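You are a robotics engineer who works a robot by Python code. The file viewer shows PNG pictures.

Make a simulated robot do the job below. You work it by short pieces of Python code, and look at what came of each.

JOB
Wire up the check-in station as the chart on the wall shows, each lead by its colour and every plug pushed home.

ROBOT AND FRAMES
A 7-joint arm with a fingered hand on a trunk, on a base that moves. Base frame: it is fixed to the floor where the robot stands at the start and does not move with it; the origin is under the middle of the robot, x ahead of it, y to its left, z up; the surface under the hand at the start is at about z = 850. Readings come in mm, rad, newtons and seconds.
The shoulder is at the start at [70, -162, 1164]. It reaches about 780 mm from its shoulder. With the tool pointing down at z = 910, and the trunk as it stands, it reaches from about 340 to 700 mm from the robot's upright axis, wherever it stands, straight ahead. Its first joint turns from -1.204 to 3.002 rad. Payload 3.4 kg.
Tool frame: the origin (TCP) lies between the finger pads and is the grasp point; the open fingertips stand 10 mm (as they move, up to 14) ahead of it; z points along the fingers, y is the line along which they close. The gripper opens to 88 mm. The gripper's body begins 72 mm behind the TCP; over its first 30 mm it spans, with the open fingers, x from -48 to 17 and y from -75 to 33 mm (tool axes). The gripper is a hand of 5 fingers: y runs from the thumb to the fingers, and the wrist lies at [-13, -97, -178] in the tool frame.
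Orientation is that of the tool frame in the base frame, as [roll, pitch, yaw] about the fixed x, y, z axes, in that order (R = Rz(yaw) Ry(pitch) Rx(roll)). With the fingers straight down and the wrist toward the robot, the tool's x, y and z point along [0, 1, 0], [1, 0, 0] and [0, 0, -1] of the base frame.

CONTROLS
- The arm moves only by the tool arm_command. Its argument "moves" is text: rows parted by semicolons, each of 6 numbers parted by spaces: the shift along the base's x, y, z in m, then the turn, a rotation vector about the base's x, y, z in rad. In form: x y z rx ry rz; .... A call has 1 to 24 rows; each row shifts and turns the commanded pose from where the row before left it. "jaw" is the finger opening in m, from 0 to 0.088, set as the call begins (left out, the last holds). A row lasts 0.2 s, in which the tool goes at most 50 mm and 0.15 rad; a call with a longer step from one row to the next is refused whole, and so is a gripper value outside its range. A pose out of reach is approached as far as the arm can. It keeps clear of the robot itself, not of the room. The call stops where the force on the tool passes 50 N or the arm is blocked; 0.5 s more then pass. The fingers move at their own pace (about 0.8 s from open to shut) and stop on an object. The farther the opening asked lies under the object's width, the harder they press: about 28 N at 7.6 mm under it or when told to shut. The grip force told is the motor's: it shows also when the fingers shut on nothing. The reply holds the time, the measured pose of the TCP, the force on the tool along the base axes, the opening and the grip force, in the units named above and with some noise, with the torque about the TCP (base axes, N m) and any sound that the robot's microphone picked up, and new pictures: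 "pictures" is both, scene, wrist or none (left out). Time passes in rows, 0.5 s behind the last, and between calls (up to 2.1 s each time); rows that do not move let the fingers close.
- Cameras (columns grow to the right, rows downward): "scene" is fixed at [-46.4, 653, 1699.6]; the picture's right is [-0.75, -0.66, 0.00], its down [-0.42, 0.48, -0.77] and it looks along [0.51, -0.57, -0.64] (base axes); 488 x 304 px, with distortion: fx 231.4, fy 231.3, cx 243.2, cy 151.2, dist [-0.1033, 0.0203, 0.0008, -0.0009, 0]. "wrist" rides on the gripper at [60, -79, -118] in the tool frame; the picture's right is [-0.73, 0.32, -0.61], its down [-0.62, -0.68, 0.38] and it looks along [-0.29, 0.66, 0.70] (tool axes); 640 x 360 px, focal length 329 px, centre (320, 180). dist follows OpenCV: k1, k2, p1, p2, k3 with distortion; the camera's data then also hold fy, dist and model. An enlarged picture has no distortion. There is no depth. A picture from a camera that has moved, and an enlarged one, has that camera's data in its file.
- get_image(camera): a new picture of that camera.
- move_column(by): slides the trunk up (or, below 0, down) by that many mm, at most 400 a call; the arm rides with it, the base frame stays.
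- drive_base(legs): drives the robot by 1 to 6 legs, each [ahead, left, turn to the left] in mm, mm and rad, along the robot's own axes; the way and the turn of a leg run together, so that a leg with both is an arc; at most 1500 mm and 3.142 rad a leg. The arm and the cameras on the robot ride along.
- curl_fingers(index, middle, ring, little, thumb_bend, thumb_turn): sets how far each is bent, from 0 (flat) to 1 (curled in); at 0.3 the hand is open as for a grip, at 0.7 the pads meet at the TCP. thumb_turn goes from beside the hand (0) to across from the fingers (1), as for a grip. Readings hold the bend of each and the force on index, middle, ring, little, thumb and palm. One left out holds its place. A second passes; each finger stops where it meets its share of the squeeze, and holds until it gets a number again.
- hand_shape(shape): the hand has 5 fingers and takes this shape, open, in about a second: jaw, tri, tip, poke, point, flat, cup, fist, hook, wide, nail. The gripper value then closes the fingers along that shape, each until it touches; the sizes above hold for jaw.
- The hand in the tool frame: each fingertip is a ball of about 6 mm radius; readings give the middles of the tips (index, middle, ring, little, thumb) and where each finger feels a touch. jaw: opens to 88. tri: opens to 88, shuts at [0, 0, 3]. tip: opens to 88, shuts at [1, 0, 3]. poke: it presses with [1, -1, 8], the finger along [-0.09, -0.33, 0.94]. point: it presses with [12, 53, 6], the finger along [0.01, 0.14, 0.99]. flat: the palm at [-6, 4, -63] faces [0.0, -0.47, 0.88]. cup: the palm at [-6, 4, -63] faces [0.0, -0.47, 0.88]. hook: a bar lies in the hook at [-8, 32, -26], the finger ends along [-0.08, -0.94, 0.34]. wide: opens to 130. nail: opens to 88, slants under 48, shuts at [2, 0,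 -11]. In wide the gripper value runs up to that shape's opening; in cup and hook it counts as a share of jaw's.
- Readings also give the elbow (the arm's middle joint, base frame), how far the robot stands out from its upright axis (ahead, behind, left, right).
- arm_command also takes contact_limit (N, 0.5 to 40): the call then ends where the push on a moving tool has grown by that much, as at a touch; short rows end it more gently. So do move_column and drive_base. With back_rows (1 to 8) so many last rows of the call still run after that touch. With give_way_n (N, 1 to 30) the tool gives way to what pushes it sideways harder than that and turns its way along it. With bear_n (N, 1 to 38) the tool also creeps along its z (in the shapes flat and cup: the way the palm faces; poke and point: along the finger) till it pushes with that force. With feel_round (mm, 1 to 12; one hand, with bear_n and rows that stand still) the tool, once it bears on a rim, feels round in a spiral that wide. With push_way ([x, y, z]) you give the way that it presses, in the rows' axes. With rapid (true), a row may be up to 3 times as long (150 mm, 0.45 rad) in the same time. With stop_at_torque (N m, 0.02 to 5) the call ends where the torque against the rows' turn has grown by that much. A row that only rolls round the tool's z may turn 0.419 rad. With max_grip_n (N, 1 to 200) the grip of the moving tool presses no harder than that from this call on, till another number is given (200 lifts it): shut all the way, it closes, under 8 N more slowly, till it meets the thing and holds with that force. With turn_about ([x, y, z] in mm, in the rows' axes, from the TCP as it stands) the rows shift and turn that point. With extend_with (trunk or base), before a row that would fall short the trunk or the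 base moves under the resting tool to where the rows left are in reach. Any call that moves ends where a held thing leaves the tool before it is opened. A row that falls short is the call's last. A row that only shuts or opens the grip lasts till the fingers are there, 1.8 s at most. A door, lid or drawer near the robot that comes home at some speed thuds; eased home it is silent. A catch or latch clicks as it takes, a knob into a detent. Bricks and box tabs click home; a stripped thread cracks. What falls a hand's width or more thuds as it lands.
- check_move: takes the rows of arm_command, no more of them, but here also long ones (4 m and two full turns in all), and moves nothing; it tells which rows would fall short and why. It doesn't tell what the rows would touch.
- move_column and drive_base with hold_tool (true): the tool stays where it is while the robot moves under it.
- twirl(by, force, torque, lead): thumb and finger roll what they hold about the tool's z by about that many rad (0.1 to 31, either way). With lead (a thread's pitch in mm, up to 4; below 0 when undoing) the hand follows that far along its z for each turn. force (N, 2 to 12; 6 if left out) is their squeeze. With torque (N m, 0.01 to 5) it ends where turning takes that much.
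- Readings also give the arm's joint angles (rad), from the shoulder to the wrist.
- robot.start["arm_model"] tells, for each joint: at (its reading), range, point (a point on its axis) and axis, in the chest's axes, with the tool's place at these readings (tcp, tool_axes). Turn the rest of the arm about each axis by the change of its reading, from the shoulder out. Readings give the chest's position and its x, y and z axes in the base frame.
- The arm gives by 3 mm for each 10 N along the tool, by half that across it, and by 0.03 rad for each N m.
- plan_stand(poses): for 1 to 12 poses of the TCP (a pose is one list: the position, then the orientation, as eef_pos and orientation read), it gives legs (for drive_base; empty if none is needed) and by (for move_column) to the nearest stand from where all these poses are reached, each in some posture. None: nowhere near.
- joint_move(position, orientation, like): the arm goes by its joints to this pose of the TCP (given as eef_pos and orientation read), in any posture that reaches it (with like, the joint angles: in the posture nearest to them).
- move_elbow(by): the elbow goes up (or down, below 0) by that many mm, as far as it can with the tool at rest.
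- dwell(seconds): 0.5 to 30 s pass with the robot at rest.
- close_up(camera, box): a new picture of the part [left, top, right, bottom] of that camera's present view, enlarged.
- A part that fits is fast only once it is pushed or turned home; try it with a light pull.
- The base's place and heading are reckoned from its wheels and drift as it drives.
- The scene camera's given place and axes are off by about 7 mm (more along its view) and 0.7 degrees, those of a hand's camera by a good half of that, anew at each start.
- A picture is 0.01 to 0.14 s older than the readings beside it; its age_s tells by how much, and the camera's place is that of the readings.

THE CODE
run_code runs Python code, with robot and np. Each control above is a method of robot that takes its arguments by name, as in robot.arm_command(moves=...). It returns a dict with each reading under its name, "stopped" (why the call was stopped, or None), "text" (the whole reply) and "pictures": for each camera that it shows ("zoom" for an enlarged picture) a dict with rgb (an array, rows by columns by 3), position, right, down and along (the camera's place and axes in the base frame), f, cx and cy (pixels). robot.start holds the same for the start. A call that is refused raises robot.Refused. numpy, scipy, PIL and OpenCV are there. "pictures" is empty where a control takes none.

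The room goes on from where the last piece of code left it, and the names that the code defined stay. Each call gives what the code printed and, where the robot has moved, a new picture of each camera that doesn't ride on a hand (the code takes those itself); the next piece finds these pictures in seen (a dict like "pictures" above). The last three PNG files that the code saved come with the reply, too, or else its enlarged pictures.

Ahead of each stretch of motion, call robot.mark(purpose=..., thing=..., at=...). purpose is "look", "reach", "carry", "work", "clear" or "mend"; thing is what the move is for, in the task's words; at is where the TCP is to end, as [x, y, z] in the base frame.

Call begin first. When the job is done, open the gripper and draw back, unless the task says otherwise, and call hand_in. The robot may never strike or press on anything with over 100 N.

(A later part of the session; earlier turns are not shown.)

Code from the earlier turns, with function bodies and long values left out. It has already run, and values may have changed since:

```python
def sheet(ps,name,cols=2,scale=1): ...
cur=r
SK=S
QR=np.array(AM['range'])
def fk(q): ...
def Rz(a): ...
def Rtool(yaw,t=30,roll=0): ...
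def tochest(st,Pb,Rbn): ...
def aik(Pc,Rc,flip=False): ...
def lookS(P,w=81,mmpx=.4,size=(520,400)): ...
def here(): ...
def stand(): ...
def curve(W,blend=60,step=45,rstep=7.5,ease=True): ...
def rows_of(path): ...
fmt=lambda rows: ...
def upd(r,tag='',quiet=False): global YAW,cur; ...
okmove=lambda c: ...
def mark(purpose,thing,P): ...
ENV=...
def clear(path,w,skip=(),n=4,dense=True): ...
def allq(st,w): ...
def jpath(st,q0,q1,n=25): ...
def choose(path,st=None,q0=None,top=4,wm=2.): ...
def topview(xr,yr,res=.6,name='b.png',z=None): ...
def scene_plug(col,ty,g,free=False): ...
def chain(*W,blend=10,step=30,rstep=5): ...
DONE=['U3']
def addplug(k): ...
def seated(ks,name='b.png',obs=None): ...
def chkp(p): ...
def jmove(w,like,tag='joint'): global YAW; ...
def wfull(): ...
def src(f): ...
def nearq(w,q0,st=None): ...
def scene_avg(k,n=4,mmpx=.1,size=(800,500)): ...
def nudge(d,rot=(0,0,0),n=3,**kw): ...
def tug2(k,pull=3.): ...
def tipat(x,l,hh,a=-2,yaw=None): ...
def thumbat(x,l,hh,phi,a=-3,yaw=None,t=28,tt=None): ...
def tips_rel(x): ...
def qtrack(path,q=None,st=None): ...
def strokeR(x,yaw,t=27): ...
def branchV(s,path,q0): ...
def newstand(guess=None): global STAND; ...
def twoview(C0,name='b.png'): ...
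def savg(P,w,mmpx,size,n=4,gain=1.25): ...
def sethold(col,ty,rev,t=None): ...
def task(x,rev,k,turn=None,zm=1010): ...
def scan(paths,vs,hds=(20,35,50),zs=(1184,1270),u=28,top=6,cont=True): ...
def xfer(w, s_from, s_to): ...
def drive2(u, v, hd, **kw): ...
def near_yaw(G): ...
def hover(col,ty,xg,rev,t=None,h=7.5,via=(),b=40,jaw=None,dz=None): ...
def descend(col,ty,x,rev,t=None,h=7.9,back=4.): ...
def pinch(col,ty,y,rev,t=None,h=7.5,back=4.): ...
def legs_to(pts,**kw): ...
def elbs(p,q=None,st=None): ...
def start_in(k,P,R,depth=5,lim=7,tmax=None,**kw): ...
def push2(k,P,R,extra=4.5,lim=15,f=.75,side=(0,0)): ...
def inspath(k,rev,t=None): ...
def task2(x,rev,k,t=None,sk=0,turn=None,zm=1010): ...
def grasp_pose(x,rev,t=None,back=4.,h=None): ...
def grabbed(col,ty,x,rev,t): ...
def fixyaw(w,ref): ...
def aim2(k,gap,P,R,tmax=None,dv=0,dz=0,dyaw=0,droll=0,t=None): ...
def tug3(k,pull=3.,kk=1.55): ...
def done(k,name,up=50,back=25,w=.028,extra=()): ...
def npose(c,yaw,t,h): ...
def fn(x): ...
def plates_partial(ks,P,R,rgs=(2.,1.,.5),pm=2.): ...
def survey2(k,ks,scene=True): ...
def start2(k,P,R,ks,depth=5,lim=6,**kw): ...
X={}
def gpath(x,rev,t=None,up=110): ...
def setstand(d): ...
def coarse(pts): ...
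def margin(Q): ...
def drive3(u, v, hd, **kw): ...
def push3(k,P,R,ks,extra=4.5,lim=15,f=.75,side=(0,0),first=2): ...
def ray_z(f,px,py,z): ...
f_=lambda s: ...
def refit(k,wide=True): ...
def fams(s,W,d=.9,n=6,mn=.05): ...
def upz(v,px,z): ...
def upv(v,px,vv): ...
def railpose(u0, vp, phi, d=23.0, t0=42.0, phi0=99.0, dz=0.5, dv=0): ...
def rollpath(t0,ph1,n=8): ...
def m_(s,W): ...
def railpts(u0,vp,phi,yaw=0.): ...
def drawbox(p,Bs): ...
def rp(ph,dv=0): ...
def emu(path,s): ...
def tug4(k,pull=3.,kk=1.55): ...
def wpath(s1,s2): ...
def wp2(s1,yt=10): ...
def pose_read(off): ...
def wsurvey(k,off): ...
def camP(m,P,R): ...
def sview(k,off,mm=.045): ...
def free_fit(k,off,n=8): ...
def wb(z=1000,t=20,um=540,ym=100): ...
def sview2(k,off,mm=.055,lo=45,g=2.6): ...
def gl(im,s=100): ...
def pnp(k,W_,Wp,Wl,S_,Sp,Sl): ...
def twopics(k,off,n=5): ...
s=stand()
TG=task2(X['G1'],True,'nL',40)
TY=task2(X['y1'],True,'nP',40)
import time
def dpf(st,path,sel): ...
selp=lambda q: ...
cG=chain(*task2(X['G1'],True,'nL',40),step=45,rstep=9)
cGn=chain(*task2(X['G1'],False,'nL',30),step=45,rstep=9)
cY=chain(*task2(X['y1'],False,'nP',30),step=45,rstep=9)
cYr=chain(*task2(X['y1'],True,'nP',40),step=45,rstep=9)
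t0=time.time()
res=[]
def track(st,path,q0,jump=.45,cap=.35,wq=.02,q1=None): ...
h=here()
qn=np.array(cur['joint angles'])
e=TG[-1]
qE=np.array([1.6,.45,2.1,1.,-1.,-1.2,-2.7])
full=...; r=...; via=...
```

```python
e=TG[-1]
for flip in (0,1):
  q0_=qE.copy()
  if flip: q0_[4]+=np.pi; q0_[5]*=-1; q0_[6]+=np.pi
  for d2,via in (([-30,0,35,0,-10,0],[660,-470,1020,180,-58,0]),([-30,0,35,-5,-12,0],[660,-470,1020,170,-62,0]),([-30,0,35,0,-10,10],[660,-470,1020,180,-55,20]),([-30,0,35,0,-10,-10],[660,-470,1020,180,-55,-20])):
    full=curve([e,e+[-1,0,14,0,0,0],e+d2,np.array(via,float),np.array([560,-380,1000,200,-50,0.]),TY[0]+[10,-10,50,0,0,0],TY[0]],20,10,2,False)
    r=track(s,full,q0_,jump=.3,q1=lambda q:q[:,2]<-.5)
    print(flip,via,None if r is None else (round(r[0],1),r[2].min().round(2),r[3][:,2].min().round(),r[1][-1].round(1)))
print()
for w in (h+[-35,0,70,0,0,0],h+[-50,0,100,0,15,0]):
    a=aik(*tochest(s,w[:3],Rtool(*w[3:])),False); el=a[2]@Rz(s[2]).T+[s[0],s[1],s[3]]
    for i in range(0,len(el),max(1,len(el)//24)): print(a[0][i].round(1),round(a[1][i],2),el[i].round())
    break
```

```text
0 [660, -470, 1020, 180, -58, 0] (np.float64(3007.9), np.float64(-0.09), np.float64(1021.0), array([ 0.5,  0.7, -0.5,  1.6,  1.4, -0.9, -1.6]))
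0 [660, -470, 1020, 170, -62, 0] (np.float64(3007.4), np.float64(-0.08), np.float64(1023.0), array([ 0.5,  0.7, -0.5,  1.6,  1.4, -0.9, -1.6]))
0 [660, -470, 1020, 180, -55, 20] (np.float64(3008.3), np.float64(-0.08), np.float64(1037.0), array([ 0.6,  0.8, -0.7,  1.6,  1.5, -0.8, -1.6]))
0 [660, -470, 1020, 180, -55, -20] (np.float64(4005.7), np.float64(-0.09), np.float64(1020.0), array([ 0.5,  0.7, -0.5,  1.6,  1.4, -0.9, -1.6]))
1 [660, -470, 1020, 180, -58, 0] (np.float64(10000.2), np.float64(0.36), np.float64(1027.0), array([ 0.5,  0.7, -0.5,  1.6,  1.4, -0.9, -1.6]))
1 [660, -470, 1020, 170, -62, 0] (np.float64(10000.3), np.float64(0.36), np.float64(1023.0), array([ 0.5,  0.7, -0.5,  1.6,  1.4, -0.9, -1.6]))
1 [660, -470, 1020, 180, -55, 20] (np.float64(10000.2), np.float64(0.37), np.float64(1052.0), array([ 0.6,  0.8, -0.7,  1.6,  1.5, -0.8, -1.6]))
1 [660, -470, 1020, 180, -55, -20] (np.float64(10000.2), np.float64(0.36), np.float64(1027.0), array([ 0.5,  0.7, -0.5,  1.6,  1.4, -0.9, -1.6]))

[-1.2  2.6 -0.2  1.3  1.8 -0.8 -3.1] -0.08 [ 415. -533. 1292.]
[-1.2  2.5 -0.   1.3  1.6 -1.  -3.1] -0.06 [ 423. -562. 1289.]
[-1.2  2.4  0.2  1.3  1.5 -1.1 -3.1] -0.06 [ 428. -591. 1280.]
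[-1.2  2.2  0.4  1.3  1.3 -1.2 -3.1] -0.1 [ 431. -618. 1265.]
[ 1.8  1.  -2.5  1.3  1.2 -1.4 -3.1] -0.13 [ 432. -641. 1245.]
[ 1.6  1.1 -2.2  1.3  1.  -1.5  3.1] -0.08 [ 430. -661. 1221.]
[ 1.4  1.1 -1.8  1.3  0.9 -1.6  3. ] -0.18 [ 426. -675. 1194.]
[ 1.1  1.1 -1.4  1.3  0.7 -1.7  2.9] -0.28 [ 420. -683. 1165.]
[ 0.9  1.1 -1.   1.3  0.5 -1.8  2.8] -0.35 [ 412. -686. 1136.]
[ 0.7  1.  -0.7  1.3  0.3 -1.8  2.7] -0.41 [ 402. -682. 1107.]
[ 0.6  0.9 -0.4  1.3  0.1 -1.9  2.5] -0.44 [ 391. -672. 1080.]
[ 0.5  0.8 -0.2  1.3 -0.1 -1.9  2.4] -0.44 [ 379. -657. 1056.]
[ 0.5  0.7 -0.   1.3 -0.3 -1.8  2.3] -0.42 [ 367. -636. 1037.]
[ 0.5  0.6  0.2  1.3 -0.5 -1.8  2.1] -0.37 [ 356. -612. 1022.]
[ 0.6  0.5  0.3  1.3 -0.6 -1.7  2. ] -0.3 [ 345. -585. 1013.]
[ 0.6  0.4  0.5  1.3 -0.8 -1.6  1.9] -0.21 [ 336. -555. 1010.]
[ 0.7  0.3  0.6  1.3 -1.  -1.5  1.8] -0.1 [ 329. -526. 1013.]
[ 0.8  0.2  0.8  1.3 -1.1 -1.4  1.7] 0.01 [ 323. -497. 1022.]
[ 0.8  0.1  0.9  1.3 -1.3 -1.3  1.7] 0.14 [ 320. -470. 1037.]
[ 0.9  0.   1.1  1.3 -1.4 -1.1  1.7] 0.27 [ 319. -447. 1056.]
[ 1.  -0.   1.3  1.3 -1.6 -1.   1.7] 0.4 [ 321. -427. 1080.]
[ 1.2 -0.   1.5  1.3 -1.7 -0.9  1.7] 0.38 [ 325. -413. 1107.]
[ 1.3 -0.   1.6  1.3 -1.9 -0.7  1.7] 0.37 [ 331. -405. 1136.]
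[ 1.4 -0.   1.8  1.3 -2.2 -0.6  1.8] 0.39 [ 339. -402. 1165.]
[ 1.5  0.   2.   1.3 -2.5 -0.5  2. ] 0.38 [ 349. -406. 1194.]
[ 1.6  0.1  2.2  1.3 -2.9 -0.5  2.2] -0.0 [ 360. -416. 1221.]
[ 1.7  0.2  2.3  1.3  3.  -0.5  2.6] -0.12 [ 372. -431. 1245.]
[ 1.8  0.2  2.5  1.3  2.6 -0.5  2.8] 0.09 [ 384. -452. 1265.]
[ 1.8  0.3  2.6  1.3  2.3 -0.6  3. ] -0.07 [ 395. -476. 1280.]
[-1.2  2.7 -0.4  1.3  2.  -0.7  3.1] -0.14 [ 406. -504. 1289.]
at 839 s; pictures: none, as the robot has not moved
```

```python
h=here(); qn=np.array(cur['joint angles']); r1=h+[-1,0,14,0,0,0]; r2=h+[-35,0,70,0,0,0]
best=[]
for pos in ([600,-480,1030],[640,-450,1040],[560,-430,1030]):
  for roll in (0,-20,20,35):
    via=np.r_[pos,100,0,roll]
    full=curve([h,r1,r2,r2+[-25,10,50,20,-5,0],via,TY[0]+[20,-30,90,-30,0,0],TY[0]],40,20,4,False)
    r=track(s,full,qn,jump=.35,q1=lambda q:q[:,2]<-.5)
    if r is None: print(pos,roll,None); continue
    print(pos,roll,round(r[0],1),r[2].min().round(2),r[3][:,2].min().round(),r[1][-1].round(1),chkp(full)[:70]); best.append((r[0],full,r))
```

```text
[600, -480, 1030] 0 6018.6 -1.0 993.0 [ 0.8  0.9 -1.1  1.6  1.6 -0.6 -1.6] would fall short: row 20, 21, 22, 23, 24 (row 20: the arm would meet t
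[600, -480, 1030] -20 4020.3 -1.0 969.0 [ 0.7  0.9 -0.9  1.6  1.5 -0.7 -1.6] would fall short: row 20, 21, 22, 23, 24 (row 20: the arm would meet t
[600, -480, 1030] 20 7019.2 -1.0 1005.0 [ 0.8  0.9 -1.1  1.6  1.6 -0.6 -1.6] would fall short: row 10, 11, 12, 13, 14, 15, 16, 17, 18, 19, 20, 21, 
[600, -480, 1030] 35 8017.2 -1.0 1016.0 [ 0.8  0.9 -1.1  1.6  1.6 -0.6 -1.6] would fall short: row 10, 11, 12, 13, 14, 15, 16, 17, 18, 19, 20, 21, 
[640, -450, 1040] 0 5021.3 -1.0 1002.0 [ 0.8  0.9 -1.1  1.6  1.6 -0.6 -1.6] would fall short: row 21, 22, 23, 24 (row 21: the arm would meet the r
[640, -450, 1040] -20 3016.5 -1.0 993.0 [ 0.8  0.9 -1.1  1.6  1.6 -0.6 -1.6] would fall short: row 21, 22, 23, 24 (row 21: the arm would meet the r
[640, -450, 1040] 20 7016.4 -0.48 1020.0 [ 0.8  0.9 -1.1  1.6  1.6 -0.6 -1.6] would fall short: row 10, 11, 12, 13, 14, 15, 16, 17, 18, 19, 20, 21, 
[640, -450, 1040] 35 10022.4 0.1 1075.0 [ 0.8  0.9 -1.1  1.6  1.6 -0.6 -1.6] would fall short: row 11, 12, 13, 14, 15, 16, 17, 18, 19, 20, 21, 22, 
[560, -430, 1030] 0 8022.9 -1.0 1003.0 [ 0.9  1.  -1.2  1.6  1.7 -0.6 -1.6] would fall short: row 20, 21, 22, 23, 24 (row 20: the arm would meet t
[560, -430, 1030] -20 5042.1 -1.0 961.0 [ 0.9  1.  -1.2  1.6  1.7 -0.6 -1.6] would fall short: row 20, 21, 22, 23, 24 (row 20: the arm would meet t
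[560, -430, 1030] 20 8029.4 -1.0 972.0 [ 0.6  0.8 -0.7  1.6  1.5 -0.8 -1.6] would fall short: row 9, 10, 11, 12, 13, 14, 15, 16, 17, 18, 19, 20, 2
[560, -430, 1030] 35 8030.8 -1.0 972.0 [ 0.5  0.8 -0.6  1.6  1.4 -0.9 -1.6] would fall short: row 10, 11, 12, 13, 14, 15, 16, 17, 18, 19, 20, 21,
at 839 s; pictures: scene
```

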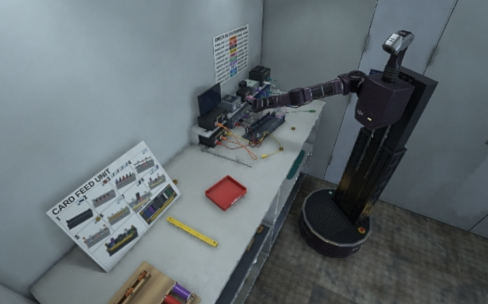

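```python
sheet([wfull(),lookS(np.array([690,-610,930.]),130,.35,(640,480))],'a.png',2,1.0)
```

```text
at 839 s; pictures: a.png
```

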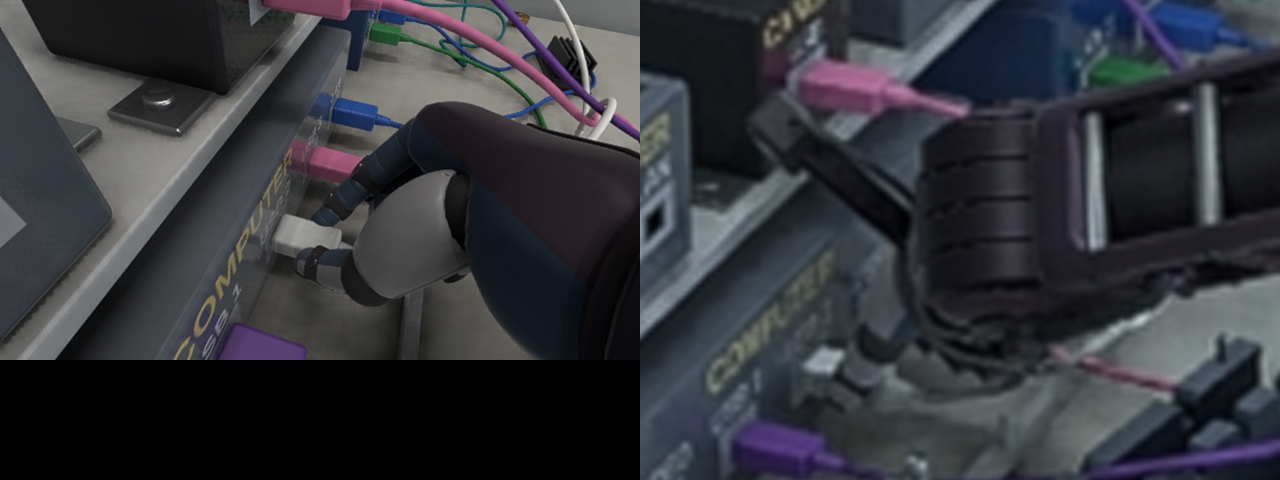

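```python
h=here(); W=[h+[-1,0,14,0,0,0],h+[-12,10,40,0,0,0],h+[-45,26,88,0,0,0],np.r_[630,-540,1020,h[3],h[4],0]]
p=curve([h]+W,12,28,6); print(clear(p[3:],30,n=3))
mark('clear','white plug',W[-1])
rows=[np.zeros(6)]*2+rows_of(p); c=robot.check_move(moves=fmt(rows))['text']; assert okmove(c),c
upd(robot.arm_command(moves=fmt(rows),jaw=.028),'release')
DONE.append('U2'); addplug('U2')
sheet([wfull(),lookS(SK['U2']-[18,0,0],60,.2,(640,360))],'b.png',2)
topview((280,800),(-1060,-120),.8,'a.png');
```

```text
[(28.0, 'index', 'plugcam'), (33.5, 'ttip', 'comp'), (34.6, 'itip', 'plugcam')]
release t=842 [ 630.7 -537.9 1019.6   -2.6   34.4   -0.2] F [-0.1  0.5  0.1] w 27.1 gf 0.1 q [ 1.84 -0.13  2.2   1.58  0.15  0.47 -0.84]
at 842 s; pictures: scene, b.png, a.png
```

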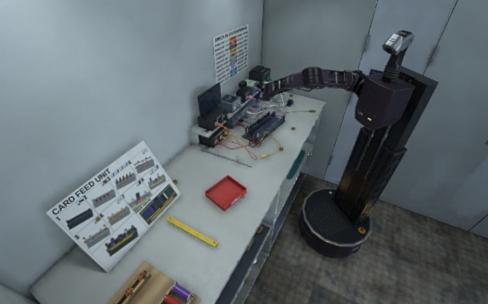

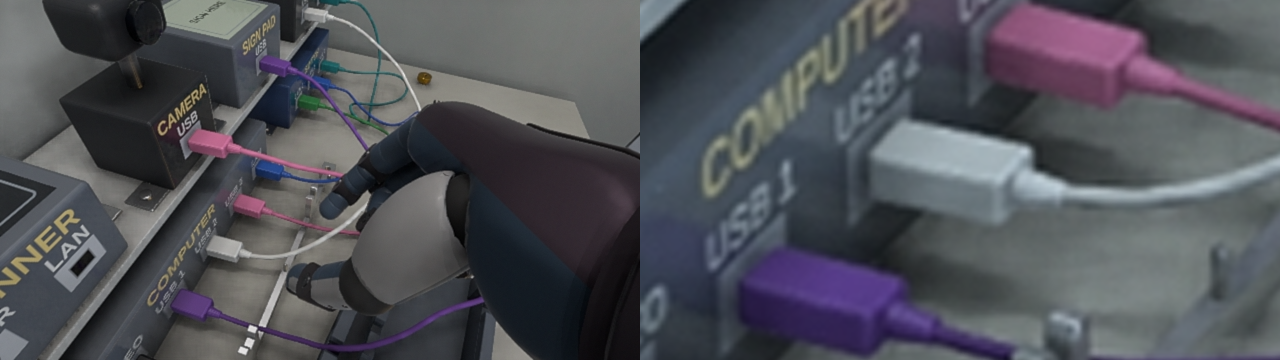

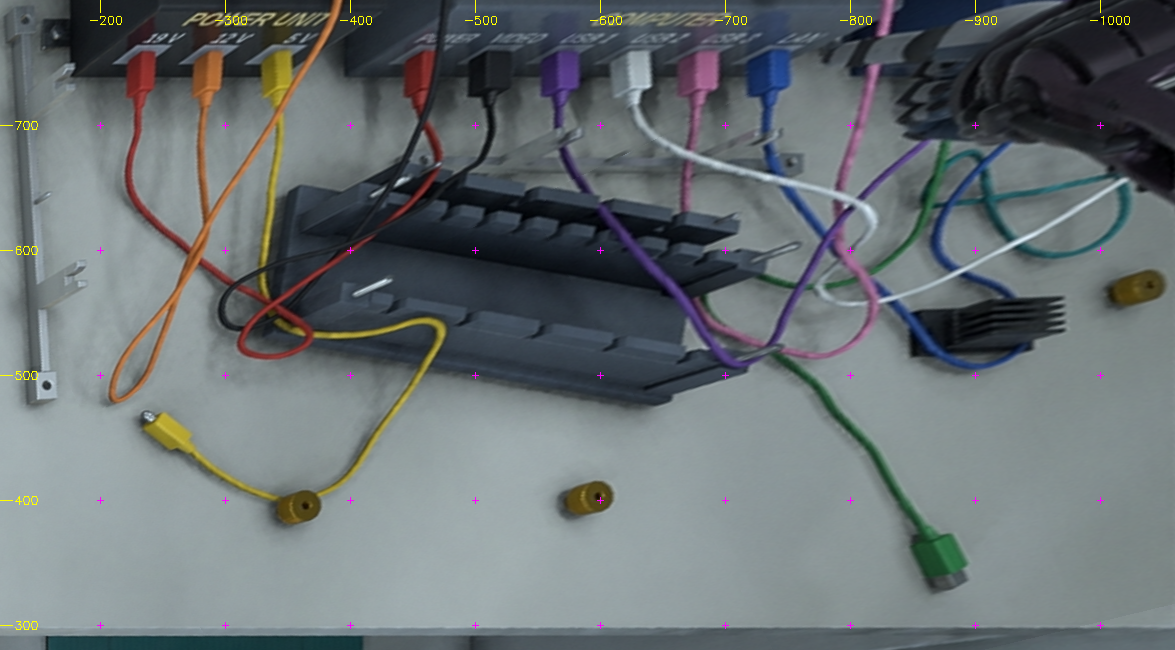

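```python
try:
    ims=seated(['U2','U1','U3']); sheet(ims,'b.png',3,.8)
except Exception as ex: print('seat',ex)
from scipy.optimize import minimize
s=stand(); qa=np.array(cur['joint angles'])
xs,ims_,e_,n_=scene_plug('yellow','P',X['y1']); print(xs,e_,n_)
PH=TY[0]+[0,0,35,0,0,0]
print(PH.round()); oY=choose(chain(PH,*TY),q0=qa,top=8)
```

```text
plates ['nL']
hand by picture - by reading [-1.51 -0.69 -1.54] [-0.07  0.03  0.28] rms 1.1
U2 body front - plate [-1.15  0.07 -0.1 ] rpy [0.55 2.32 1.46] err 0.020 n 167
U1 body front - plate [-0.64  0.11 -0.5 ] rpy [ 1.54  1.56 -1.35] err 0.021 n 191
U3 body front - plate [-0.98  0.25 -0.33] rpy [-1.34  0.25 -0.74] err 0.021 n 191
[ 453.98 -250.07   52.41] 0.06629513337383414 50
[ 450. -254.  938.  232.  -40.    0.]
0 [ 1.82 -0.17  2.51  1.66  2.03  1.36 -0.37] m 0.04 dq 1.9 off 83 zmin 906 elb z 1280 v -375 [(5.3, 'itip', 'frame')]
1 [ 0.6   0.82 -0.61  1.66  1.41 -0.92 -1.5 ] m 0.49 dq 2.8 off 570 zmin 938 elb z 1055 v -646 [(77.1, 'ttip', 'camhead')]
2 [ 0.6   0.82 -0.61  1.66 -1.73  0.92  1.64] m 0.49 dq 2.8 off 601 zmin 938 elb z 1055 v -646 [(86.5, 'thumb', 'frame')]
3 [ 1.04  1.01 -1.33  1.66  1.71 -0.54 -1.5 ] m 0.74 dq 3.5 off 697 zmin 938 elb z 1138 v -651 [(86.5, 'thumb', 'frame')]
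4 [ 1.04  1.01 -1.33  1.66 -1.43  0.54  1.64] m 0.66 dq 3.5 off 709 zmin 938 elb z 1138 v -651 [(86.5, 'thumb', 'frame')]
5 [ 1.56  0.97 -2.07  1.66 -0.82  0.24  1.27] m 0.50 dq 4.3 off 805 zmin 938 elb z 1210 v -626 [(86.5, 'thumb', 'frame')]
6 [ 1.56  0.97 -2.07  1.66  2.32 -0.24 -1.88] m 0.50 dq 4.3 off 801 zmin 938 elb z 1210 v -626 [(86.5, 'thumb', 'frame')]
7 [ 1.75  0.89 -2.38  1.66  0.07  0.17  0.49] m 0.19 dq 4.6 off 838 zmin 938 elb z 1243 v -604 [(86.5, 'thumb', 'frame')]
at 842 s; pictures: b.png
```

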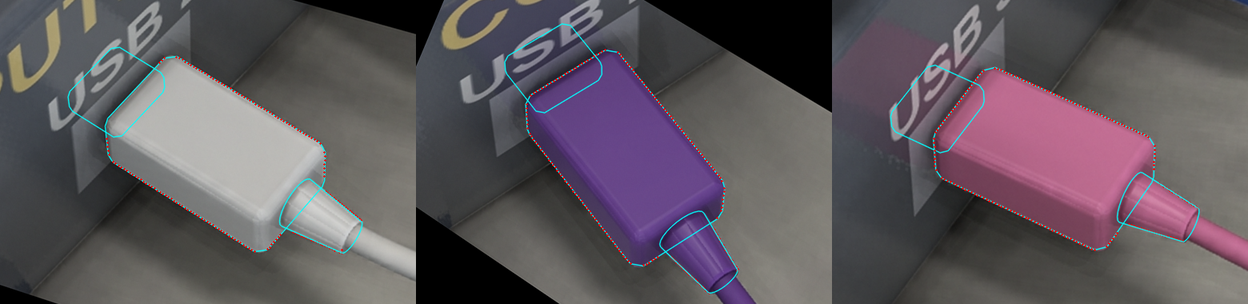

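```python
PH=TY[0]+[0,0,70,0,0,0]
a=allq(s,PH); cand=[(np.abs(q_-np.array([.9,1.,-1.,1.7,1.6,-.7,-1.5])).max(),i) for i,q_ in enumerate(a[0]) if a[1][i]>.3]; qb=a[0][min(cand)[1]]; print(qb.round(2))
def seg(q0,q1,n=13):
    J=jpath(s,q0,q1,n); A_,B_=J[0,:3],J[-1,:3]; d=B_-A_; t=np.clip((J[:,:3]-A_)@d/(d@d),0,1)
    return J,np.linalg.norm(J[:,:3]-A_-t[:,None]*d,axis=1).max(),min(A_[2],B_[2])-J[:,2].min()
def cost(qm):
    J1,o1,s1=seg(qa,qm); J2,o2,s2=seg(qm,qb); J=np.vstack([J1,J2])
    L=np.linalg.norm(np.diff(J[:,:3],axis=0),axis=1).sum()
    c=L/300+.25*(np.linalg.norm(qm-qa)+np.linalg.norm(qb-qm))+sum((max(o-120,0)/30)**2 for o in(o1,o2))+sum((max(x-15,0)/10)**2 for x in(s1,s2))
    c+=(max(1010-J[:,8].min(),0)/10)**2+(max(J[:,0].max()-660,0)/10)**2+(np.maximum(.25-np.minimum(qm-QR[:,0],QR[:,1]-qm),0)**2).sum()*300+(max(1000-J1[:,2].min(),0)/10)**2
    return c
out=[]
for q0_ in ([.8,.3,.7,1.6,.8,-.3,-1.2],[.7,.5,.3,1.8,1,-.9,-1.2],[.9,.2,1.,1.5,-.5,-.8,-.5]):
    o=minimize(cost,np.array(q0_),method='Powell',options=dict(maxfev=1500,xtol=.02,ftol=.003)); out.append((o.fun,o.x)); print(round(o.fun,2),o.x.round(2))
qm=min(out,key=lambda o:o[0])[1]
for q0_,q1_ in((qa,qm),(qm,qb)):
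    J,o,sk=seg(q0_,q1_); print('off',round(o),'sink',round(sk),clear(J[:,:6],28,n=2,dense=False)); print(J[::2].round())
```

```text
[ 0.89  0.99 -0.99  1.71  1.57 -0.75 -1.4 ]
15.5 [ 0.59  0.43  0.66  2.21 -0.56 -1.18  0.69]
8.3 [ 0.17  0.68  0.57  2.1  -0.6  -1.19 -0.08]
8.41 [ 0.2   0.66  0.65  2.11 -0.44 -1.19 -0.01]
Traceback (most recent call last):
  File "code528", line 17, in <module>
    J,o,sk=seg(q0_,q1_); print('off',round(o),'sink',round(sk),clear(J[:,:6],28,n=2,dense=False)); print(J[::2].round())
                                                               ~~~~~^^^^^^^^^^^^^^^^^^^^^^^^^^^^
  File "code22", line 29, in clear
    H=hand(w); Rs=np.array([Rtool(*p[3:]) for p in path]); out=[]
  File "code22", line 6, in hand
    H['itip']=[np.r_[tip,6]]; H['index']=seg(tip,dip,6,7.5,4)[1:]+seg(dip,pip,7.5,8.5)+seg(pip,(6,23,-70),8.5,10,7)
                                         ~~~^^^^^^^^^^^^^^^^^
TypeError: seg() takes from 2 to 3 positional arguments but 5 were given
at 842 s; pictures: none, as the robot has not moved
```

```python
jseg=seg
import linecache,re
hits=[]
for i in range(1,528):
    L_=linecache.getlines('code%d'%i)
    for j,l in enumerate(L_):
        if re.match(r'\s*(def (seg|cost|track|dpf)\(|(seg|cost|track|dpf)\s*=\s*lambda)',l): hits.append((i,j,l.rstrip()[:200]))
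for h_ in hits: print(h_)
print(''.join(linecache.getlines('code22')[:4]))
```

```text
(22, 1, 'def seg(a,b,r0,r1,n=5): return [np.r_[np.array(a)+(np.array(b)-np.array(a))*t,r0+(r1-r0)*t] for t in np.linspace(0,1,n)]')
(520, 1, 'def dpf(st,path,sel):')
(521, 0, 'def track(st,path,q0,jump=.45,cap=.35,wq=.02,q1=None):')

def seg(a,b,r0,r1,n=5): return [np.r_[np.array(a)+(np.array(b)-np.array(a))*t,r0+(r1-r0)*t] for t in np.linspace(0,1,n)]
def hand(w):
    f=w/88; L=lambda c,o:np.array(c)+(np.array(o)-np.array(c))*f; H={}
at 842 s; pictures: none, as the robot has not moved
```

```python
def seg(a,b,r0,r1,n=5): return [np.r_[np.array(a)+(np.array(b)-np.array(a))*t,r0+(r1-r0)*t] for t in np.linspace(0,1,n)]
for qm_ in (out[1][1],out[2][1]):
  for q0_,q1_ in ((qa,qm_),(qm_,qb)):
    J,o,sk=jseg(q0_,q1_); print('off',round(o),'sink',round(sk),clear(J[:,:6],28,n=2,dense=False)); print(J[::3].round())
```

```text
off 154 sink 0 [(70.8, 'ttip', 'plugcam'), (75.6, 'thumb', 'plugcam')]
[[ 630. -539. 1021.   -2.   35.   -0.  306. -375. 1293.]
 [ 657. -759. 1072.   -4.   47.  -30.  357. -419. 1175.]
 [ 656. -834. 1188.   14.   37.  -59.  369. -500. 1075.]
 [ 658. -778. 1252.   83.  -31.  -66.  351. -602. 1016.]
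 [ 639. -685. 1209.  115.  -67.  -44.  321. -704. 1003.]]
off 132 sink 0 [(106.5, 'ttip', 'frame'), (107.1, 'thumb', 'frame')]
[[ 639. -685. 1209.  115.  -67.  -44.  321. -704. 1003.]
 [ 663. -476. 1167.  154.  -70.  -22.  354. -680. 1028.]
 [ 600. -323. 1103.  188.  -64.   -5.  379. -663. 1057.]
 [ 513. -256. 1031.  215.  -52.    3.  398. -655. 1088.]
 [ 451. -255.  973.  232.  -40.    0.  412. -656. 1118.]]
off 154 sink 0 [(71.1, 'ttip', 'plugcam'), (75.8, 'thumb', 'plugcam')]
[[ 630. -539. 1021.   -2.   35.   -0.  306. -375. 1293.]
 [ 655. -755. 1066.   -6.   49.  -27.  356. -418. 1177.]
 [ 654. -834. 1181.    6.   47.  -54.  368. -496. 1078.]
 [ 658. -781. 1249.   65.   -6.  -68.  352. -596. 1017.]
 [ 644. -686. 1207.  108.  -51.  -50.  323. -696. 1002.]]
off 137 sink 0 [(106.5, 'ttip', 'frame'), (107.1, 'thumb', 'frame')]
[[ 644. -686. 1207.  108.  -51.  -50.  323. -696. 1002.]
 [ 659. -470. 1178.  154.  -62.  -29.  356. -674. 1028.]
 [ 593. -317. 1119.  189.  -61.  -10.  381. -659. 1058.]
 [ 508. -252. 1042.  216.  -52.    0.  399. -653. 1088.]
 [ 451. -255.  973.  232.  -40.    0.  412. -656. 1118.]]
at 842 s; pictures: none, as the robot has not moved
```

```python
print(cur['stands out'],cur['trunk travel left (down, up)'])
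res2=[]
for u in (-43,25):
  for v in (-620,-680,-740):
    for hd in (35,50,65,80):
      for z in (1228,1300,1380):
        st_=(u,v,hd,z); y=dpf(st_,cYr,selp)[0]
        res2.append((y,st_,[dpf(st_,c,selp)[0] for c in (cG,cGn)] if y>.1 else None))
for r in sorted(res2,key=lambda r:-r[0])[:12]: print(r)
```

```text
[534.0, 261.0, 261.0, 522.0] [-714.0, 226.0]
(0.22, (-43, -740, 65, 1300), [0.25, -1])
(0.2, (-43, -740, 65, 1228), [0.23, -1])
(0.2, (25, -740, 65, 1380), [0.07, -1])
(0.16, (-43, -740, 80, 1300), [0.19, -1])
(0.16, (25, -740, 65, 1300), [0.15, -1])
(0.15, (-43, -740, 80, 1228), [0.23, -1])
(0.13, (-43, -680, 50, 1300), [0.12, -1])
(0.13, (25, -740, 80, 1228), [-0.02, 0.14])
(0.13, (25, -740, 80, 1380), [0.19, -1])
(0.12, (-43, -680, 65, 1300), [0.14, -1])
(0.12, (-43, -740, 50, 1228), [-0.06, -1])
(0.12, (25, -740, 65, 1228), [0.0, 0.09])
at 842 s; pictures: none, as the robot has not moved
```

```python
def cost2(qm,qb_):
    J1,o1,s1=jseg(qa,qm,11); J2,o2,s2=jseg(qm,qb_,11); J=np.vstack([J1,J2])
    L=np.linalg.norm(np.diff(J[:,:3],axis=0),axis=1).sum()
    c=L/120+.2*(np.linalg.norm(qm-qa)+np.linalg.norm(qb_-qm))+sum((max(o-160,0)/15)**2 for o in(o1,o2))+sum((max(x-25,0)/10)**2 for x in(s1,s2))
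    c+=(max(990-J[:,8].min(),0)/10)**2+(max(J[:,0].max()-670,0)/10)**2+(np.maximum(.15-np.minimum(qm-QR[:,0],QR[:,1]-qm),0)**2).sum()*300+(max(1000-J1[:,2].min(),0)/10)**2
    return c
a=allq(s,PH); out2=[]
for tgt in ([.6,.85,-.5,1.7,1.35,-1.,-1.45],[.6,.85,-.5,1.7,-1.8,1.,1.7]):
    i=np.argmin(np.where(a[1]>.3,np.abs(a[0]-tgt).max(1),9)); qb_=a[0][i]; print('end',qb_.round(2),a[1][i].round(2),a[2][i].round())
    for q0_ in ([.8,.15,.9,1.7,-1.,-1.2,1.],[.7,.3,.8,1.9,0,-1.2,-.5],[.6,.3,.9,2.,.5,-1.,-1.],[.8,.15,.9,1.7,1.,1.,-1.]):
        o=minimize(cost2,np.array(q0_),args=(qb_,),method='Powell',options=dict(maxfev=1800,xtol=.02,ftol=.002)); out2.append((o.fun,o.x,qb_)); print(round(o.fun,2),o.x.round(2))
_,qm,qb=min(out2,key=lambda o:o[0])
for q0_,q1_ in ((qa,qm),(qm,qb)):
    J,o,sk=jseg(q0_,q1_); print('off',round(o),'sink',round(sk),clear(J[:,:6],28,n=2,dense=False)); print(J[::3].round())
```

```text
end [ 0.62  0.81 -0.53  1.71  1.39 -1.03 -1.44] 0.38 [ 383. -641. 1058.]
9.64 [ 0.55  0.29  0.86  2.18 -0.1  -1.27 -0.48]
8.71 [ 0.64 -0.26  1.05  2.24  0.88 -1.26 -0.78]
10.07 [ 0.37  0.5   1.11  2.02  0.29 -1.27 -0.48]
12.17 [-0.09  0.7   0.44  1.38  1.09  1.25  1.42]
end [ 0.62  0.81 -0.53  1.71 -1.76  1.03  1.7 ] 0.38 [ 383. -641. 1058.]
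13.42 [ 0.61 -0.29  0.55  2.06  1.66 -0.53 -2.86]
12.89 [ 0.62 -0.28  0.71  2.14  1.25 -0.86 -2.84]
12.9 [ 0.62 -0.28  0.69  2.11  1.48 -0.74 -2.56]
9.28 [ 0.15  0.6   0.87  0.71 -0.11  1.27  2.29]
off 139 sink 0 [(72.7, 'itip', 'plugcam'), (75.7, 'ttip', 'plugcam')]
[[ 630. -539. 1021.   -2.   35.   -0.  306. -375. 1293.]
 [ 662. -618. 1046.    3.   53.  -13.  306. -366. 1208.]
 [ 672. -617. 1121.   15.   69.  -31.  289. -374. 1125.]
 [ 636. -523. 1177.   39.   72.  -54.  256. -397. 1051.]
 [ 530. -396. 1163.  106.   35.  -68.  209. -434.  990.]]
off 161 sink 0 [(106.4, 'ttip', 'frame'), (107.1, 'thumb', 'frame')]
[[ 530. -396. 1163.  106.   35.  -68.  209. -434.  990.]
 [ 510. -318. 1234.  195.  -46.  -68.  270. -477.  991.]
 [ 469. -243. 1217.  221.  -61.  -43.  321. -527. 1004.]
 [ 443. -209. 1118.  228.  -54.  -20.  359. -582. 1027.]
 [ 451. -255.  973.  232.  -40.    0.  383. -641. 1058.]]
at 842 s; pictures: none, as the robot has not moved
```

```python
X['y1']=np.array(xs[:3])*.5+np.array(X['y1'])*.5
TY=task2(X['y1'],True,'nP',40); PH=TY[0]+[0,0,70,0,0,0]
a=allq(s,PH); i=np.argmin(np.where(a[1]>.3,np.abs(a[0]-[.7,.87,-.66,1.71,1.45,-.95,-1.43]).max(1),9)); qb=a[0][i]
J,o,sk=jseg(qm,qb); print(qb.round(2),round(o))
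Jm=jpath(s,qm,qm)[0,:6]; print(Jm.round(1),np.abs(Rtool(*Jm[3:])-Rz(s[2])@fk(qm)[1]).max())
mark('reach','yellow plug',TY[1])
try:
    jmove(Jm,qm)
    qn=np.array(cur['joint angles']); print(round(jseg(qn,qb)[1]))
    if np.abs(qn-qm).max()<.35: jmove(PH,qb)
except robot.Refused as ex: print('refused',ex)
```

```text
[ 0.7   0.89 -0.69  1.71  1.46 -0.92 -1.42] 189
[ 529.8 -395.6 1163.3  105.7   34.9  -67.9] 5.551115123125783e-16
refused it found no way there; nothing moved
at 842 s; pictures: scene
```

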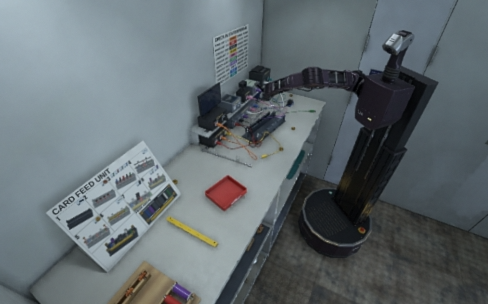

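```python
def cost3(qm,qb_): return cost2(qm,qb_)+(max(.2-qm[1],0)*20)**2+(max(abs(qm[5])-1.15,0)*20)**2+(max(qm[3]-2.1,0)*20)**2
a=allq(s,PH); i=np.argmin(np.where(a[1]>.3,np.abs(a[0]-[.62,.81,-.53,1.71,1.39,-1.03,-1.44]).max(1),9)); qb=a[0][i]
o=minimize(cost3,np.array([0.55,0.29,0.86,2.1,-0.1,-1.15,-0.48]),args=(qb,),method='Powell',options=dict(maxfev=3000,xtol=.01,ftol=.001)); qm=o.x; print(o.fun,qm.round(2))
for q0_,q1_ in ((qa,qm),(qm,qb)):
    J,o,sk=jseg(q0_,q1_); print('off',round(o),'sink',round(sk),clear(J[:,:6],28,n=2,dense=False)); print(J[::3].round())
```

```text
10.061125711189248 [ 0.44  0.43  0.82  2.09 -0.28 -1.15 -0.16]
off 117 sink 0 [(70.3, 'ttip', 'plugcam'), (74.4, 'thumb', 'plugcam')]
[[ 630. -539. 1021.   -2.   35.   -0.  306. -375. 1293.]
 [ 662. -715. 1059.   -3.   49.  -22.  346. -403. 1194.]
 [ 669. -787. 1147.    8.   51.  -45.  359. -456. 1103.]
 [ 670. -755. 1203.   45.   22.  -60.  349. -529. 1032.]
 [ 653. -678. 1178.   90.  -20.  -50.  324. -612.  989.]]
off 147 sink 0 [(106.2, 'ttip', 'frame'), (106.9, 'thumb', 'frame')]
[[ 653. -678. 1178.   90.  -20.  -50.  324. -612.  989.]
 [ 668. -495. 1189.  143.  -47.  -40.  344. -616. 1008.]
 [ 617. -348. 1146.  180.  -56.  -21.  361. -622. 1026.]
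 [ 535. -267. 1065.  208.  -51.   -5.  373. -630. 1043.]
 [ 451. -255.  973.  232.  -40.    0.  383. -641. 1058.]]
at 842 s; pictures: none, as the robot has not moved
```

```python
Jm=jpath(s,qm,qm)[0,:6]
mark('reach','yellow plug',TY[1])
try:
    jmove(Jm,qm)
    qn=np.array(cur['joint angles']); print(round(jseg(qn,qb)[1]))
    if np.abs(qn-qm).max()<.35: jmove(PH,qb)
except robot.Refused as ex: print('refused',ex)
sheet([wfull()],'a.png',1)
```

```text
joint t=844 [ 654.1 -678.  1178.    90.1  -20.8  -49.9] F [0.1 0.2 0.1] w 27.1 gf 0.0 q [ 1.56 -0.03  1.61  2.1   0.03 -0.92 -1.83]  
361
at 845 s; pictures: scene, a.png
```

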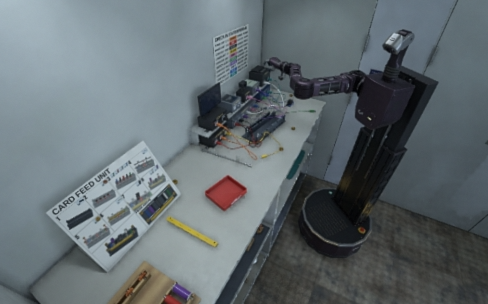

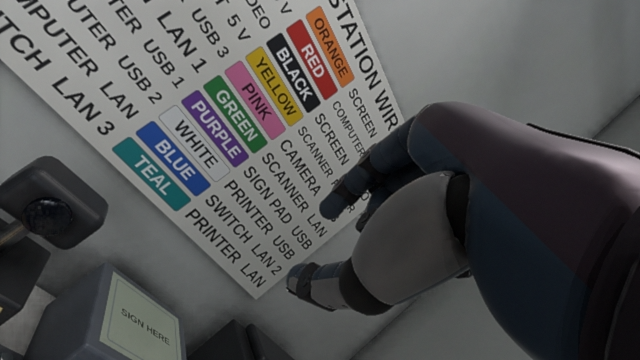

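```python
h=here(); qn=np.array(cur['joint angles']); print(h.round(),cur['elbow'],jpath(s,qn,qn)[0,6:9].round())
J=jpath(s,qm,qb,13)[:,:6]; print(J[[0,-1]].round())
p=curve([h]+list(J[2::2])+list(TY),20,45,7.8,False); print(chkp(p))
a=aik(*tochest(s,h[:3],Rtool(*h[3:])),False); el=a[2]@Rz(s[2]).T+[s[0],s[1],s[3]]
for i in range(0,len(el),max(1,len(el)//40)):
    if a[1][i]>-.1 or abs(a[0][i][2])<1.8: print(a[0][i].round(1),round(a[1][i],2),el[i].round())
```

```text
[ 654. -678. 1178.   90.  -21.  -50.] [409.2, -330.8, 1224.3] [ 340. -395. 1221.]
[[ 653. -678. 1178.   90.  -20.  -50.]
 [ 451. -255.  973.  232.  -40.    0.]]
every row is in reach
[ 2.7  0.5  2.4  2.1  0.3 -1.2  2.8] 0.19 [ 340. -624. 1447.]
[ 2.8  0.6  2.4  2.1  0.3 -1.2  2.7] 0.16 [ 339. -656. 1445.]
[ 2.9  0.7  2.4  2.1  0.2 -1.3  2.6] 0.11 [ 338. -687. 1438.]
[-0.2  2.4 -0.7  2.1  0.2 -1.3  2.4] 0.13 [ 336. -717. 1427.]
[-0.1  2.3 -0.7  2.1  0.2 -1.3  2.3] 0.1 [ 335. -746. 1412.]
[ 0.   2.2 -0.7  2.1  0.2 -1.3  2.2] 0.07 [ 333. -771. 1394.]
[ 0.1  2.1 -0.7  2.1  0.2 -1.4  2. ] 0.05 [ 331. -794. 1371.]
[ 0.3  2.  -0.7  2.1  0.1 -1.4  1.9] 0.03 [ 330. -814. 1346.]
[ 0.5  2.  -0.8  2.1  0.1 -1.4  1.8] 0.02 [ 328. -830. 1319.]
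[ 0.8  1.9 -1.   2.1  0.1 -1.4  1.6] 0.01 [ 327. -842. 1289.]
[ 1.1  1.8 -1.3  2.1  0.  -1.4  1.5] -0.0 [ 325. -849. 1258.]
[ 1.5  1.8 -1.6  2.1 -0.  -1.4  1.4] -0.0 [ 324. -853. 1226.]
[ 2.   1.8 -1.9  2.1 -0.  -1.4  1.3] 0.0 [ 323. -852. 1194.]
[ 2.3  1.9 -2.2  2.1 -0.1 -1.4  1.1] 0.01 [ 322. -846. 1163.]
[-0.6  1.2  0.8  2.1 -0.1 -1.4  1. ] 0.02 [ 322. -836. 1133.]
[-0.4  1.1  0.7  2.1 -0.1 -1.4  0.9] 0.03 [ 321. -822. 1104.]
[-0.2  1.   0.7  2.1 -0.2 -1.4  0.7] 0.05 [ 321. -804. 1078.]
[-0.1  0.9  0.7  2.1 -0.2 -1.3  0.6] 0.08 [ 321. -783. 1054.]
[-0.   0.8  0.7  2.1 -0.2 -1.3  0.5] 0.1 [ 321. -758. 1033.]
[ 0.1  0.8  0.7  2.1 -0.2 -1.3  0.3] 0.13 [ 321. -731. 1016.]
[ 0.2  0.7  0.7  2.1 -0.3 -1.3  0.2] 0.16 [ 322. -702. 1003.]
[ 0.3  0.6  0.7  2.1 -0.3 -1.2  0.1] 0.19 [ 323. -671.  995.]
[ 0.4  0.5  0.8  2.1 -0.3 -1.2 -0.1] 0.23 [ 324. -640.  990.]
[ 0.5  0.4  0.8  2.1 -0.3 -1.2 -0.2] 0.26 [ 325. -608.  990.]
[ 0.5  0.4  0.9  2.1 -0.3 -1.1 -0.3] 0.3 [ 326. -576.  995.]
[ 0.6  0.3  0.9  2.1 -0.3 -1.1 -0.5] 0.33 [ 328. -546. 1003.]
[ 0.7  0.2  1.   2.1 -0.2 -1.1 -0.6] 0.36 [ 329. -516. 1016.]
[ 0.8  0.2  1.1  2.1 -0.2 -1.  -0.7] 0.39 [ 331. -489. 1033.]
[ 0.9  0.1  1.1  2.1 -0.2 -1.  -0.9] 0.42 [ 332. -465. 1054.]
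[ 1.   0.1  1.2  2.1 -0.2 -1.  -1. ] 0.42 [ 334. -444. 1078.]
[ 1.1  0.   1.3  2.1 -0.1 -0.9 -1.2] 0.42 [ 336. -426. 1104.]
[ 1.2  0.   1.4  2.1 -0.1 -0.9 -1.4] 0.41 [ 337. -412. 1133.]
[ 1.4 -0.   1.4  2.1 -0.1 -0.9 -1.5] 0.39 [ 338. -402. 1163.]
[ 1.5 -0.   1.5  2.1 -0.  -0.9 -1.7] 0.38 [ 340. -397. 1194.]
[ 1.6 -0.   1.6  2.1  0.  -0.9 -1.8] 0.38 [ 341. -396. 1226.]
[ 1.7 -0.   1.7  2.1  0.1 -0.9 -2. ] 0.39 [ 342. -399. 1258.]
[ 1.8  0.   1.8  2.1  0.1 -0.9 -2.2] 0.41 [ 343. -407. 1289.]
[ 1.9  0.   1.9  2.1  0.1 -1.  -2.3] 0.42 [ 343. -419. 1319.]
[ 2.   0.1  2.   2.1  0.2 -1.  -2.5] 0.42 [ 344. -435. 1346.]
[ 2.1  0.1  2.   2.1  0.2 -1.  -2.6] 0.38 [ 344. -454. 1371.]
[ 2.2  0.2  2.1  2.1  0.2 -1.  -2.8] 0.23 [ 344. -477. 1394.]
[ 2.3  0.2  2.2  2.1  0.2 -1.1 -2.9] 0.08 [ 343. -503. 1412.]
[ 2.4  0.3  2.2  2.1  0.3 -1.1 -3.1] -0.06 [ 343. -531. 1427.]
[ 2.5  0.4  2.3  2.1  0.3 -1.1  3.1] -0.08 [ 342. -561. 1438.]
[ 2.6  0.4  2.3  2.1  0.3 -1.2  2.9] 0.05 [ 341. -593. 1445.]
at 845 s; pictures: scene
```

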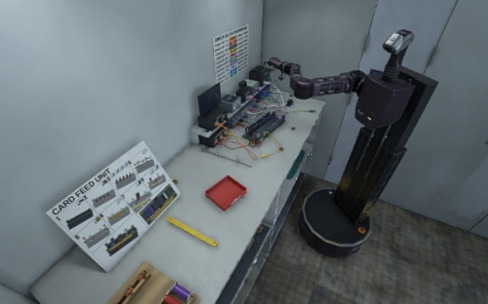

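```python
base=[h]+list(J[2::2])+[TY[0]]
for ex in ([0,0,0,30,0,0],[0,0,0,0,20,0],[0,0,0,0,0,20],[0,0,0,0,0,-20]):
    w=TY[0]+ex; a=allq(s,w); L_=a[1][a[0][:,2]>.9].max(); R_=a[1][a[0][:,2]<0].max()
    print(ex,'left %.2f right %.2f'%(L_,R_),chkp(curve(base+[w],20,45,7.8,False))[:120])
Q=qtrack(curve(base,20,30,5,False)); print(Q[::4].round(1))
```

```text
[0, 0, 0, 30, 0, 0] left -0.05 right 0.53 every row is in reach
[0, 0, 0, 0, 20, 0] left 0.10 right 0.72 every row is in reach
[0, 0, 0, 0, 0, 20] left 0.05 right 0.80 every row is in reach
[0, 0, 0, 0, 0, -20] left -0.13 right 0.90 every row is in reach
[[ 1.6 -0.   1.6  2.1  0.  -0.9 -1.8]
 [ 1.5 -0.1  1.6  2.1 -0.  -1.  -1.9]
 [ 1.5 -0.1  1.5  2.   0.  -1.1 -1.9]
 [ 1.4 -0.2  1.5  2.  -0.  -1.2 -2. ]
 [ 1.4 -0.3  1.4  2.  -0.  -1.4 -2.1]
 [ 1.9 -0.3  2.   1.9 -0.3 -1.4 -2.8]
 [ 1.9 -0.3  2.1  1.8 -0.5 -1.4 -3. ]
 [ 1.8 -0.4  2.1  1.7 -0.7 -1.4 -3. ]
 [ 1.8 -0.4  2.2  1.5 -1.  -1.4 -3. ]]
at 845 s; pictures: scene
```

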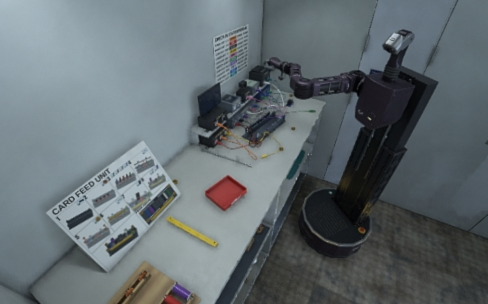

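```python
w=TY[0]+[0,0,0,20,0,-40]; a=allq(s,w); c=chkp(curve(base+[w],20,45,7.8,False)); print('left %.2f'%a[1][a[0][:,2]>.9].max(),c[:100])
if okmove(c):
    x=hover('yellow','P',X['y1'],True,t=40,via=[J[3],J[6],J[9]],b=60)
    print(x, jpath(s,np.array(cur['joint angles']),np.array(cur['joint angles']))[0,6:9].round())
```

```text
left -0.39 would fall short: row 24 (row 24: joint 5, 6 at its end (1 is at the shoulder); short by 0.0 mm and
at 845 s; pictures: scene
```

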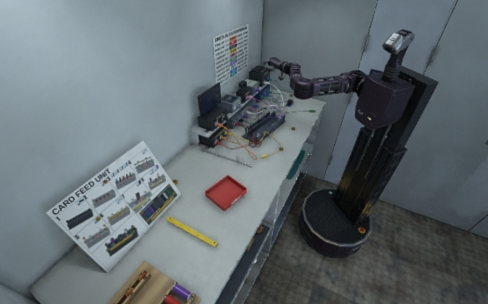

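```python
mark('reach','yellow plug',TY[1])
upd(robot.move_elbow(by=-240),'elbow'); qn=np.array(cur['joint angles']); print(jpath(s,qn,qn)[0,6:9].round())
h=here(); base=[h]+list(J[2::2])+[TY[0]]
print(chkp(curve(base+[w],20,45,7.8,False))[:150]); print(chkp(curve(base+list(TY[1:]),20,45,7.8,False))[:150])
Q=qtrack(curve(base,20,30,5,False)); print(Q[::4].round(1)); print(jseg(qn,qb)[1])
```

```text
elbow t=846 [ 653.7 -677.6 1178.1   89.9  -20.7  -50.2] F [-0.7 -1.   0.4] w 27.1 gf 0.1 q [ 0.47  0.41  0.83  2.1  -0.28 -1.14 -0.21]  
[ 324. -601.  990.]
would fall short: row 24 (row 24: joint 6 at its end (1 is at the shoulder); short by 0.0 mm and 0.052 rad; the last pose is in reach with the trunk m
every row is in reach
[[ 0.5  0.4  0.8  2.1 -0.3 -1.1 -0.2]
 [ 0.5  0.4  0.7  2.1 -0.2 -1.2 -0.3]
 [ 0.5  0.5  0.6  2.  -0.  -1.1 -0.4]
 [ 0.5  0.5  0.5  2.   0.1 -1.1 -0.4]
 [ 0.5  0.6  0.3  2.   0.3 -1.1 -0.6]
 [ 0.5  0.7  0.1  1.9  0.5 -1.1 -0.7]
 [ 0.5  0.7 -0.   1.9  0.8 -1.1 -0.9]
 [ 0.6  0.7 -0.2  1.8  1.  -1.1 -1.2]
 [ 0.5  0.7 -0.3  1.7  1.3 -1.2 -1.4]]
152.9081111516877
at 847 s; pictures: scene
```

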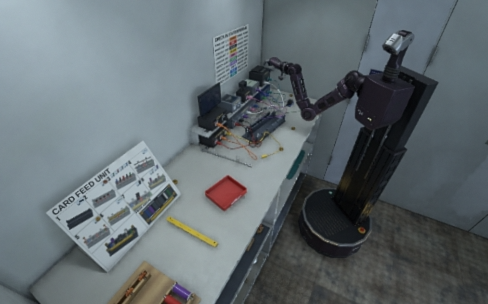

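```python
cnt=0
for ex in ([60,-150,60,-30,0,0],[100,-150,100,-50,10,-30],[0,0,0,-30,0,-45],[0,0,50,-20,-10,-50],[0,100,50,0,0,-50],[100,-100,100,-40,30,-20],[100,-200,150,-60,20,0]):
    w=TY[0]+ex; a=allq(s,w)
    if a is None: continue
    L_=a[1][a[0][:,2]>.9].max(); R_=a[1][a[0][:,2]<0].max()
    print(ex,'left %.2f right %.2f'%(L_,R_),chkp(curve(base+[w],20,45,7.8,False))[:90])
```

```text
[60, -150, 60, -30, 0, 0] left 0.07 right 0.51 every row is in reach
[100, -150, 100, -50, 10, -30] left -0.04 right 0.62 every row is in reach
[0, 0, 0, -30, 0, -45] left -0.34 right 0.94 every row is in reach
[0, 0, 50, -20, -10, -50] left -0.45 right 0.89 every row is in reach
[0, 100, 50, 0, 0, -50] left -0.24 right 0.45 every row is in reach
[100, -100, 100, -40, 30, -20] left 0.06 right 0.82 every row is in reach
[100, -200, 150, -60, 20, 0] left 0.31 right 0.58 every row is in reach
at 847 s; pictures: scene
```

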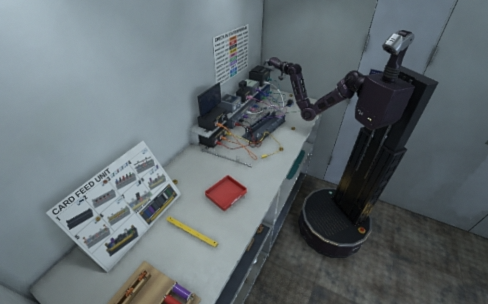

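```python
x=hover('yellow','P',X['y1'],True,t=40,via=[J[3],J[6],J[9],J[11]],b=60)
qn=np.array(cur['joint angles']); print(x, jpath(s,qn,qn)[0,6:9].round())
```

```text
every row is in reach [(68.1, 'curl', 'table'), (73.3, 'thumb', 'frame')] [(26.1, 'curl', 'table'), (44.4, 'cam', 'table')]
hover t=852 [ 449.  -253.4  901.9  232.4  -39.8    0.1] F [0.1 0.2 0.6] w 24.5 gf 0.1 q [ 0.44  0.62 -0.35  1.59  1.27 -1.07 -1.65]  
plug [ 456.94 -248.82   51.57] z -1.6 tilt [0.07 0.07] err 0.030 n 156
moved by [ 3.11  1.02 -0.85]
[ 456.94 -248.82   51.57] [ 342. -627. 1006.]
at 852 s; pictures: scene, b.png
```

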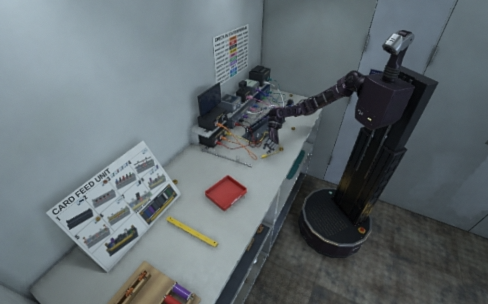

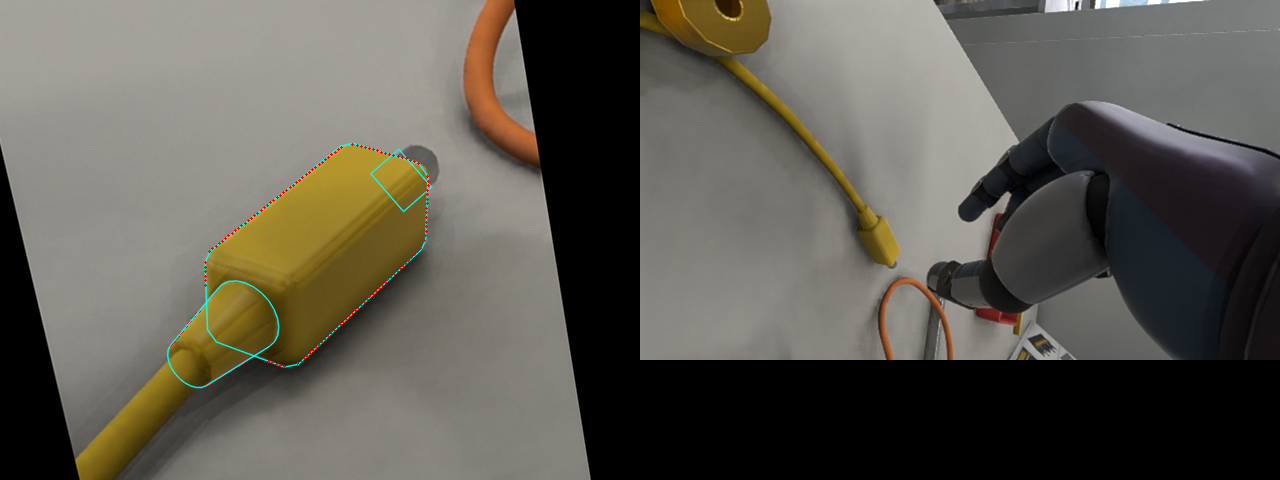

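```python
def armclear(path,r=55):
    Q=qtrack(path); out=[]
    for q_ in Q:
        pts=np.array(fk(q_)[2])@Rz(s[2]).T+[s[0],s[1],s[3]]; P_=np.vstack([np.linspace(pts[3],pts[5],10)])
        for ek,(c,e,R) in ENV.items():
            d=np.abs((P_-c)@R)-e; out.append((round(float((np.linalg.norm(np.maximum(d,0),axis=1)).min()-r)),ek))
    b={}
    for d,k in out: b[k]=min(d,b.get(k,999))
    return sorted((d,k) for k,d in b.items())[:3]
s=stand(); G=near_yaw(grasp_pose(x,True,40,5,7.9)); ac=armclear([here(),G]); print(ac)
if ac[0][0]>25: y,G=descend('yellow','P',x,True,40,h=7.6,back=5.)
```

```text
[(62, 'frame'), (67, 'pinC'), (80, 'nut2')]
down t=853 [ 454.3 -254.5  862.8  231.6  -40.2   -0.4] F [-0.2 -0.9  0.3] w 24.5 gf 0.1 q [ 0.4   0.59 -0.35  1.49  1.29 -1.   -1.76]  
plug [ 459.53 -248.82   51.92] z -0.8 tilt [0.66 0.54] err 0.024 n 81
index [-5.4 19.8  9.4] thumb [ -5.6 -19.3   8.1]
at 853 s; pictures: scene, b.png
```

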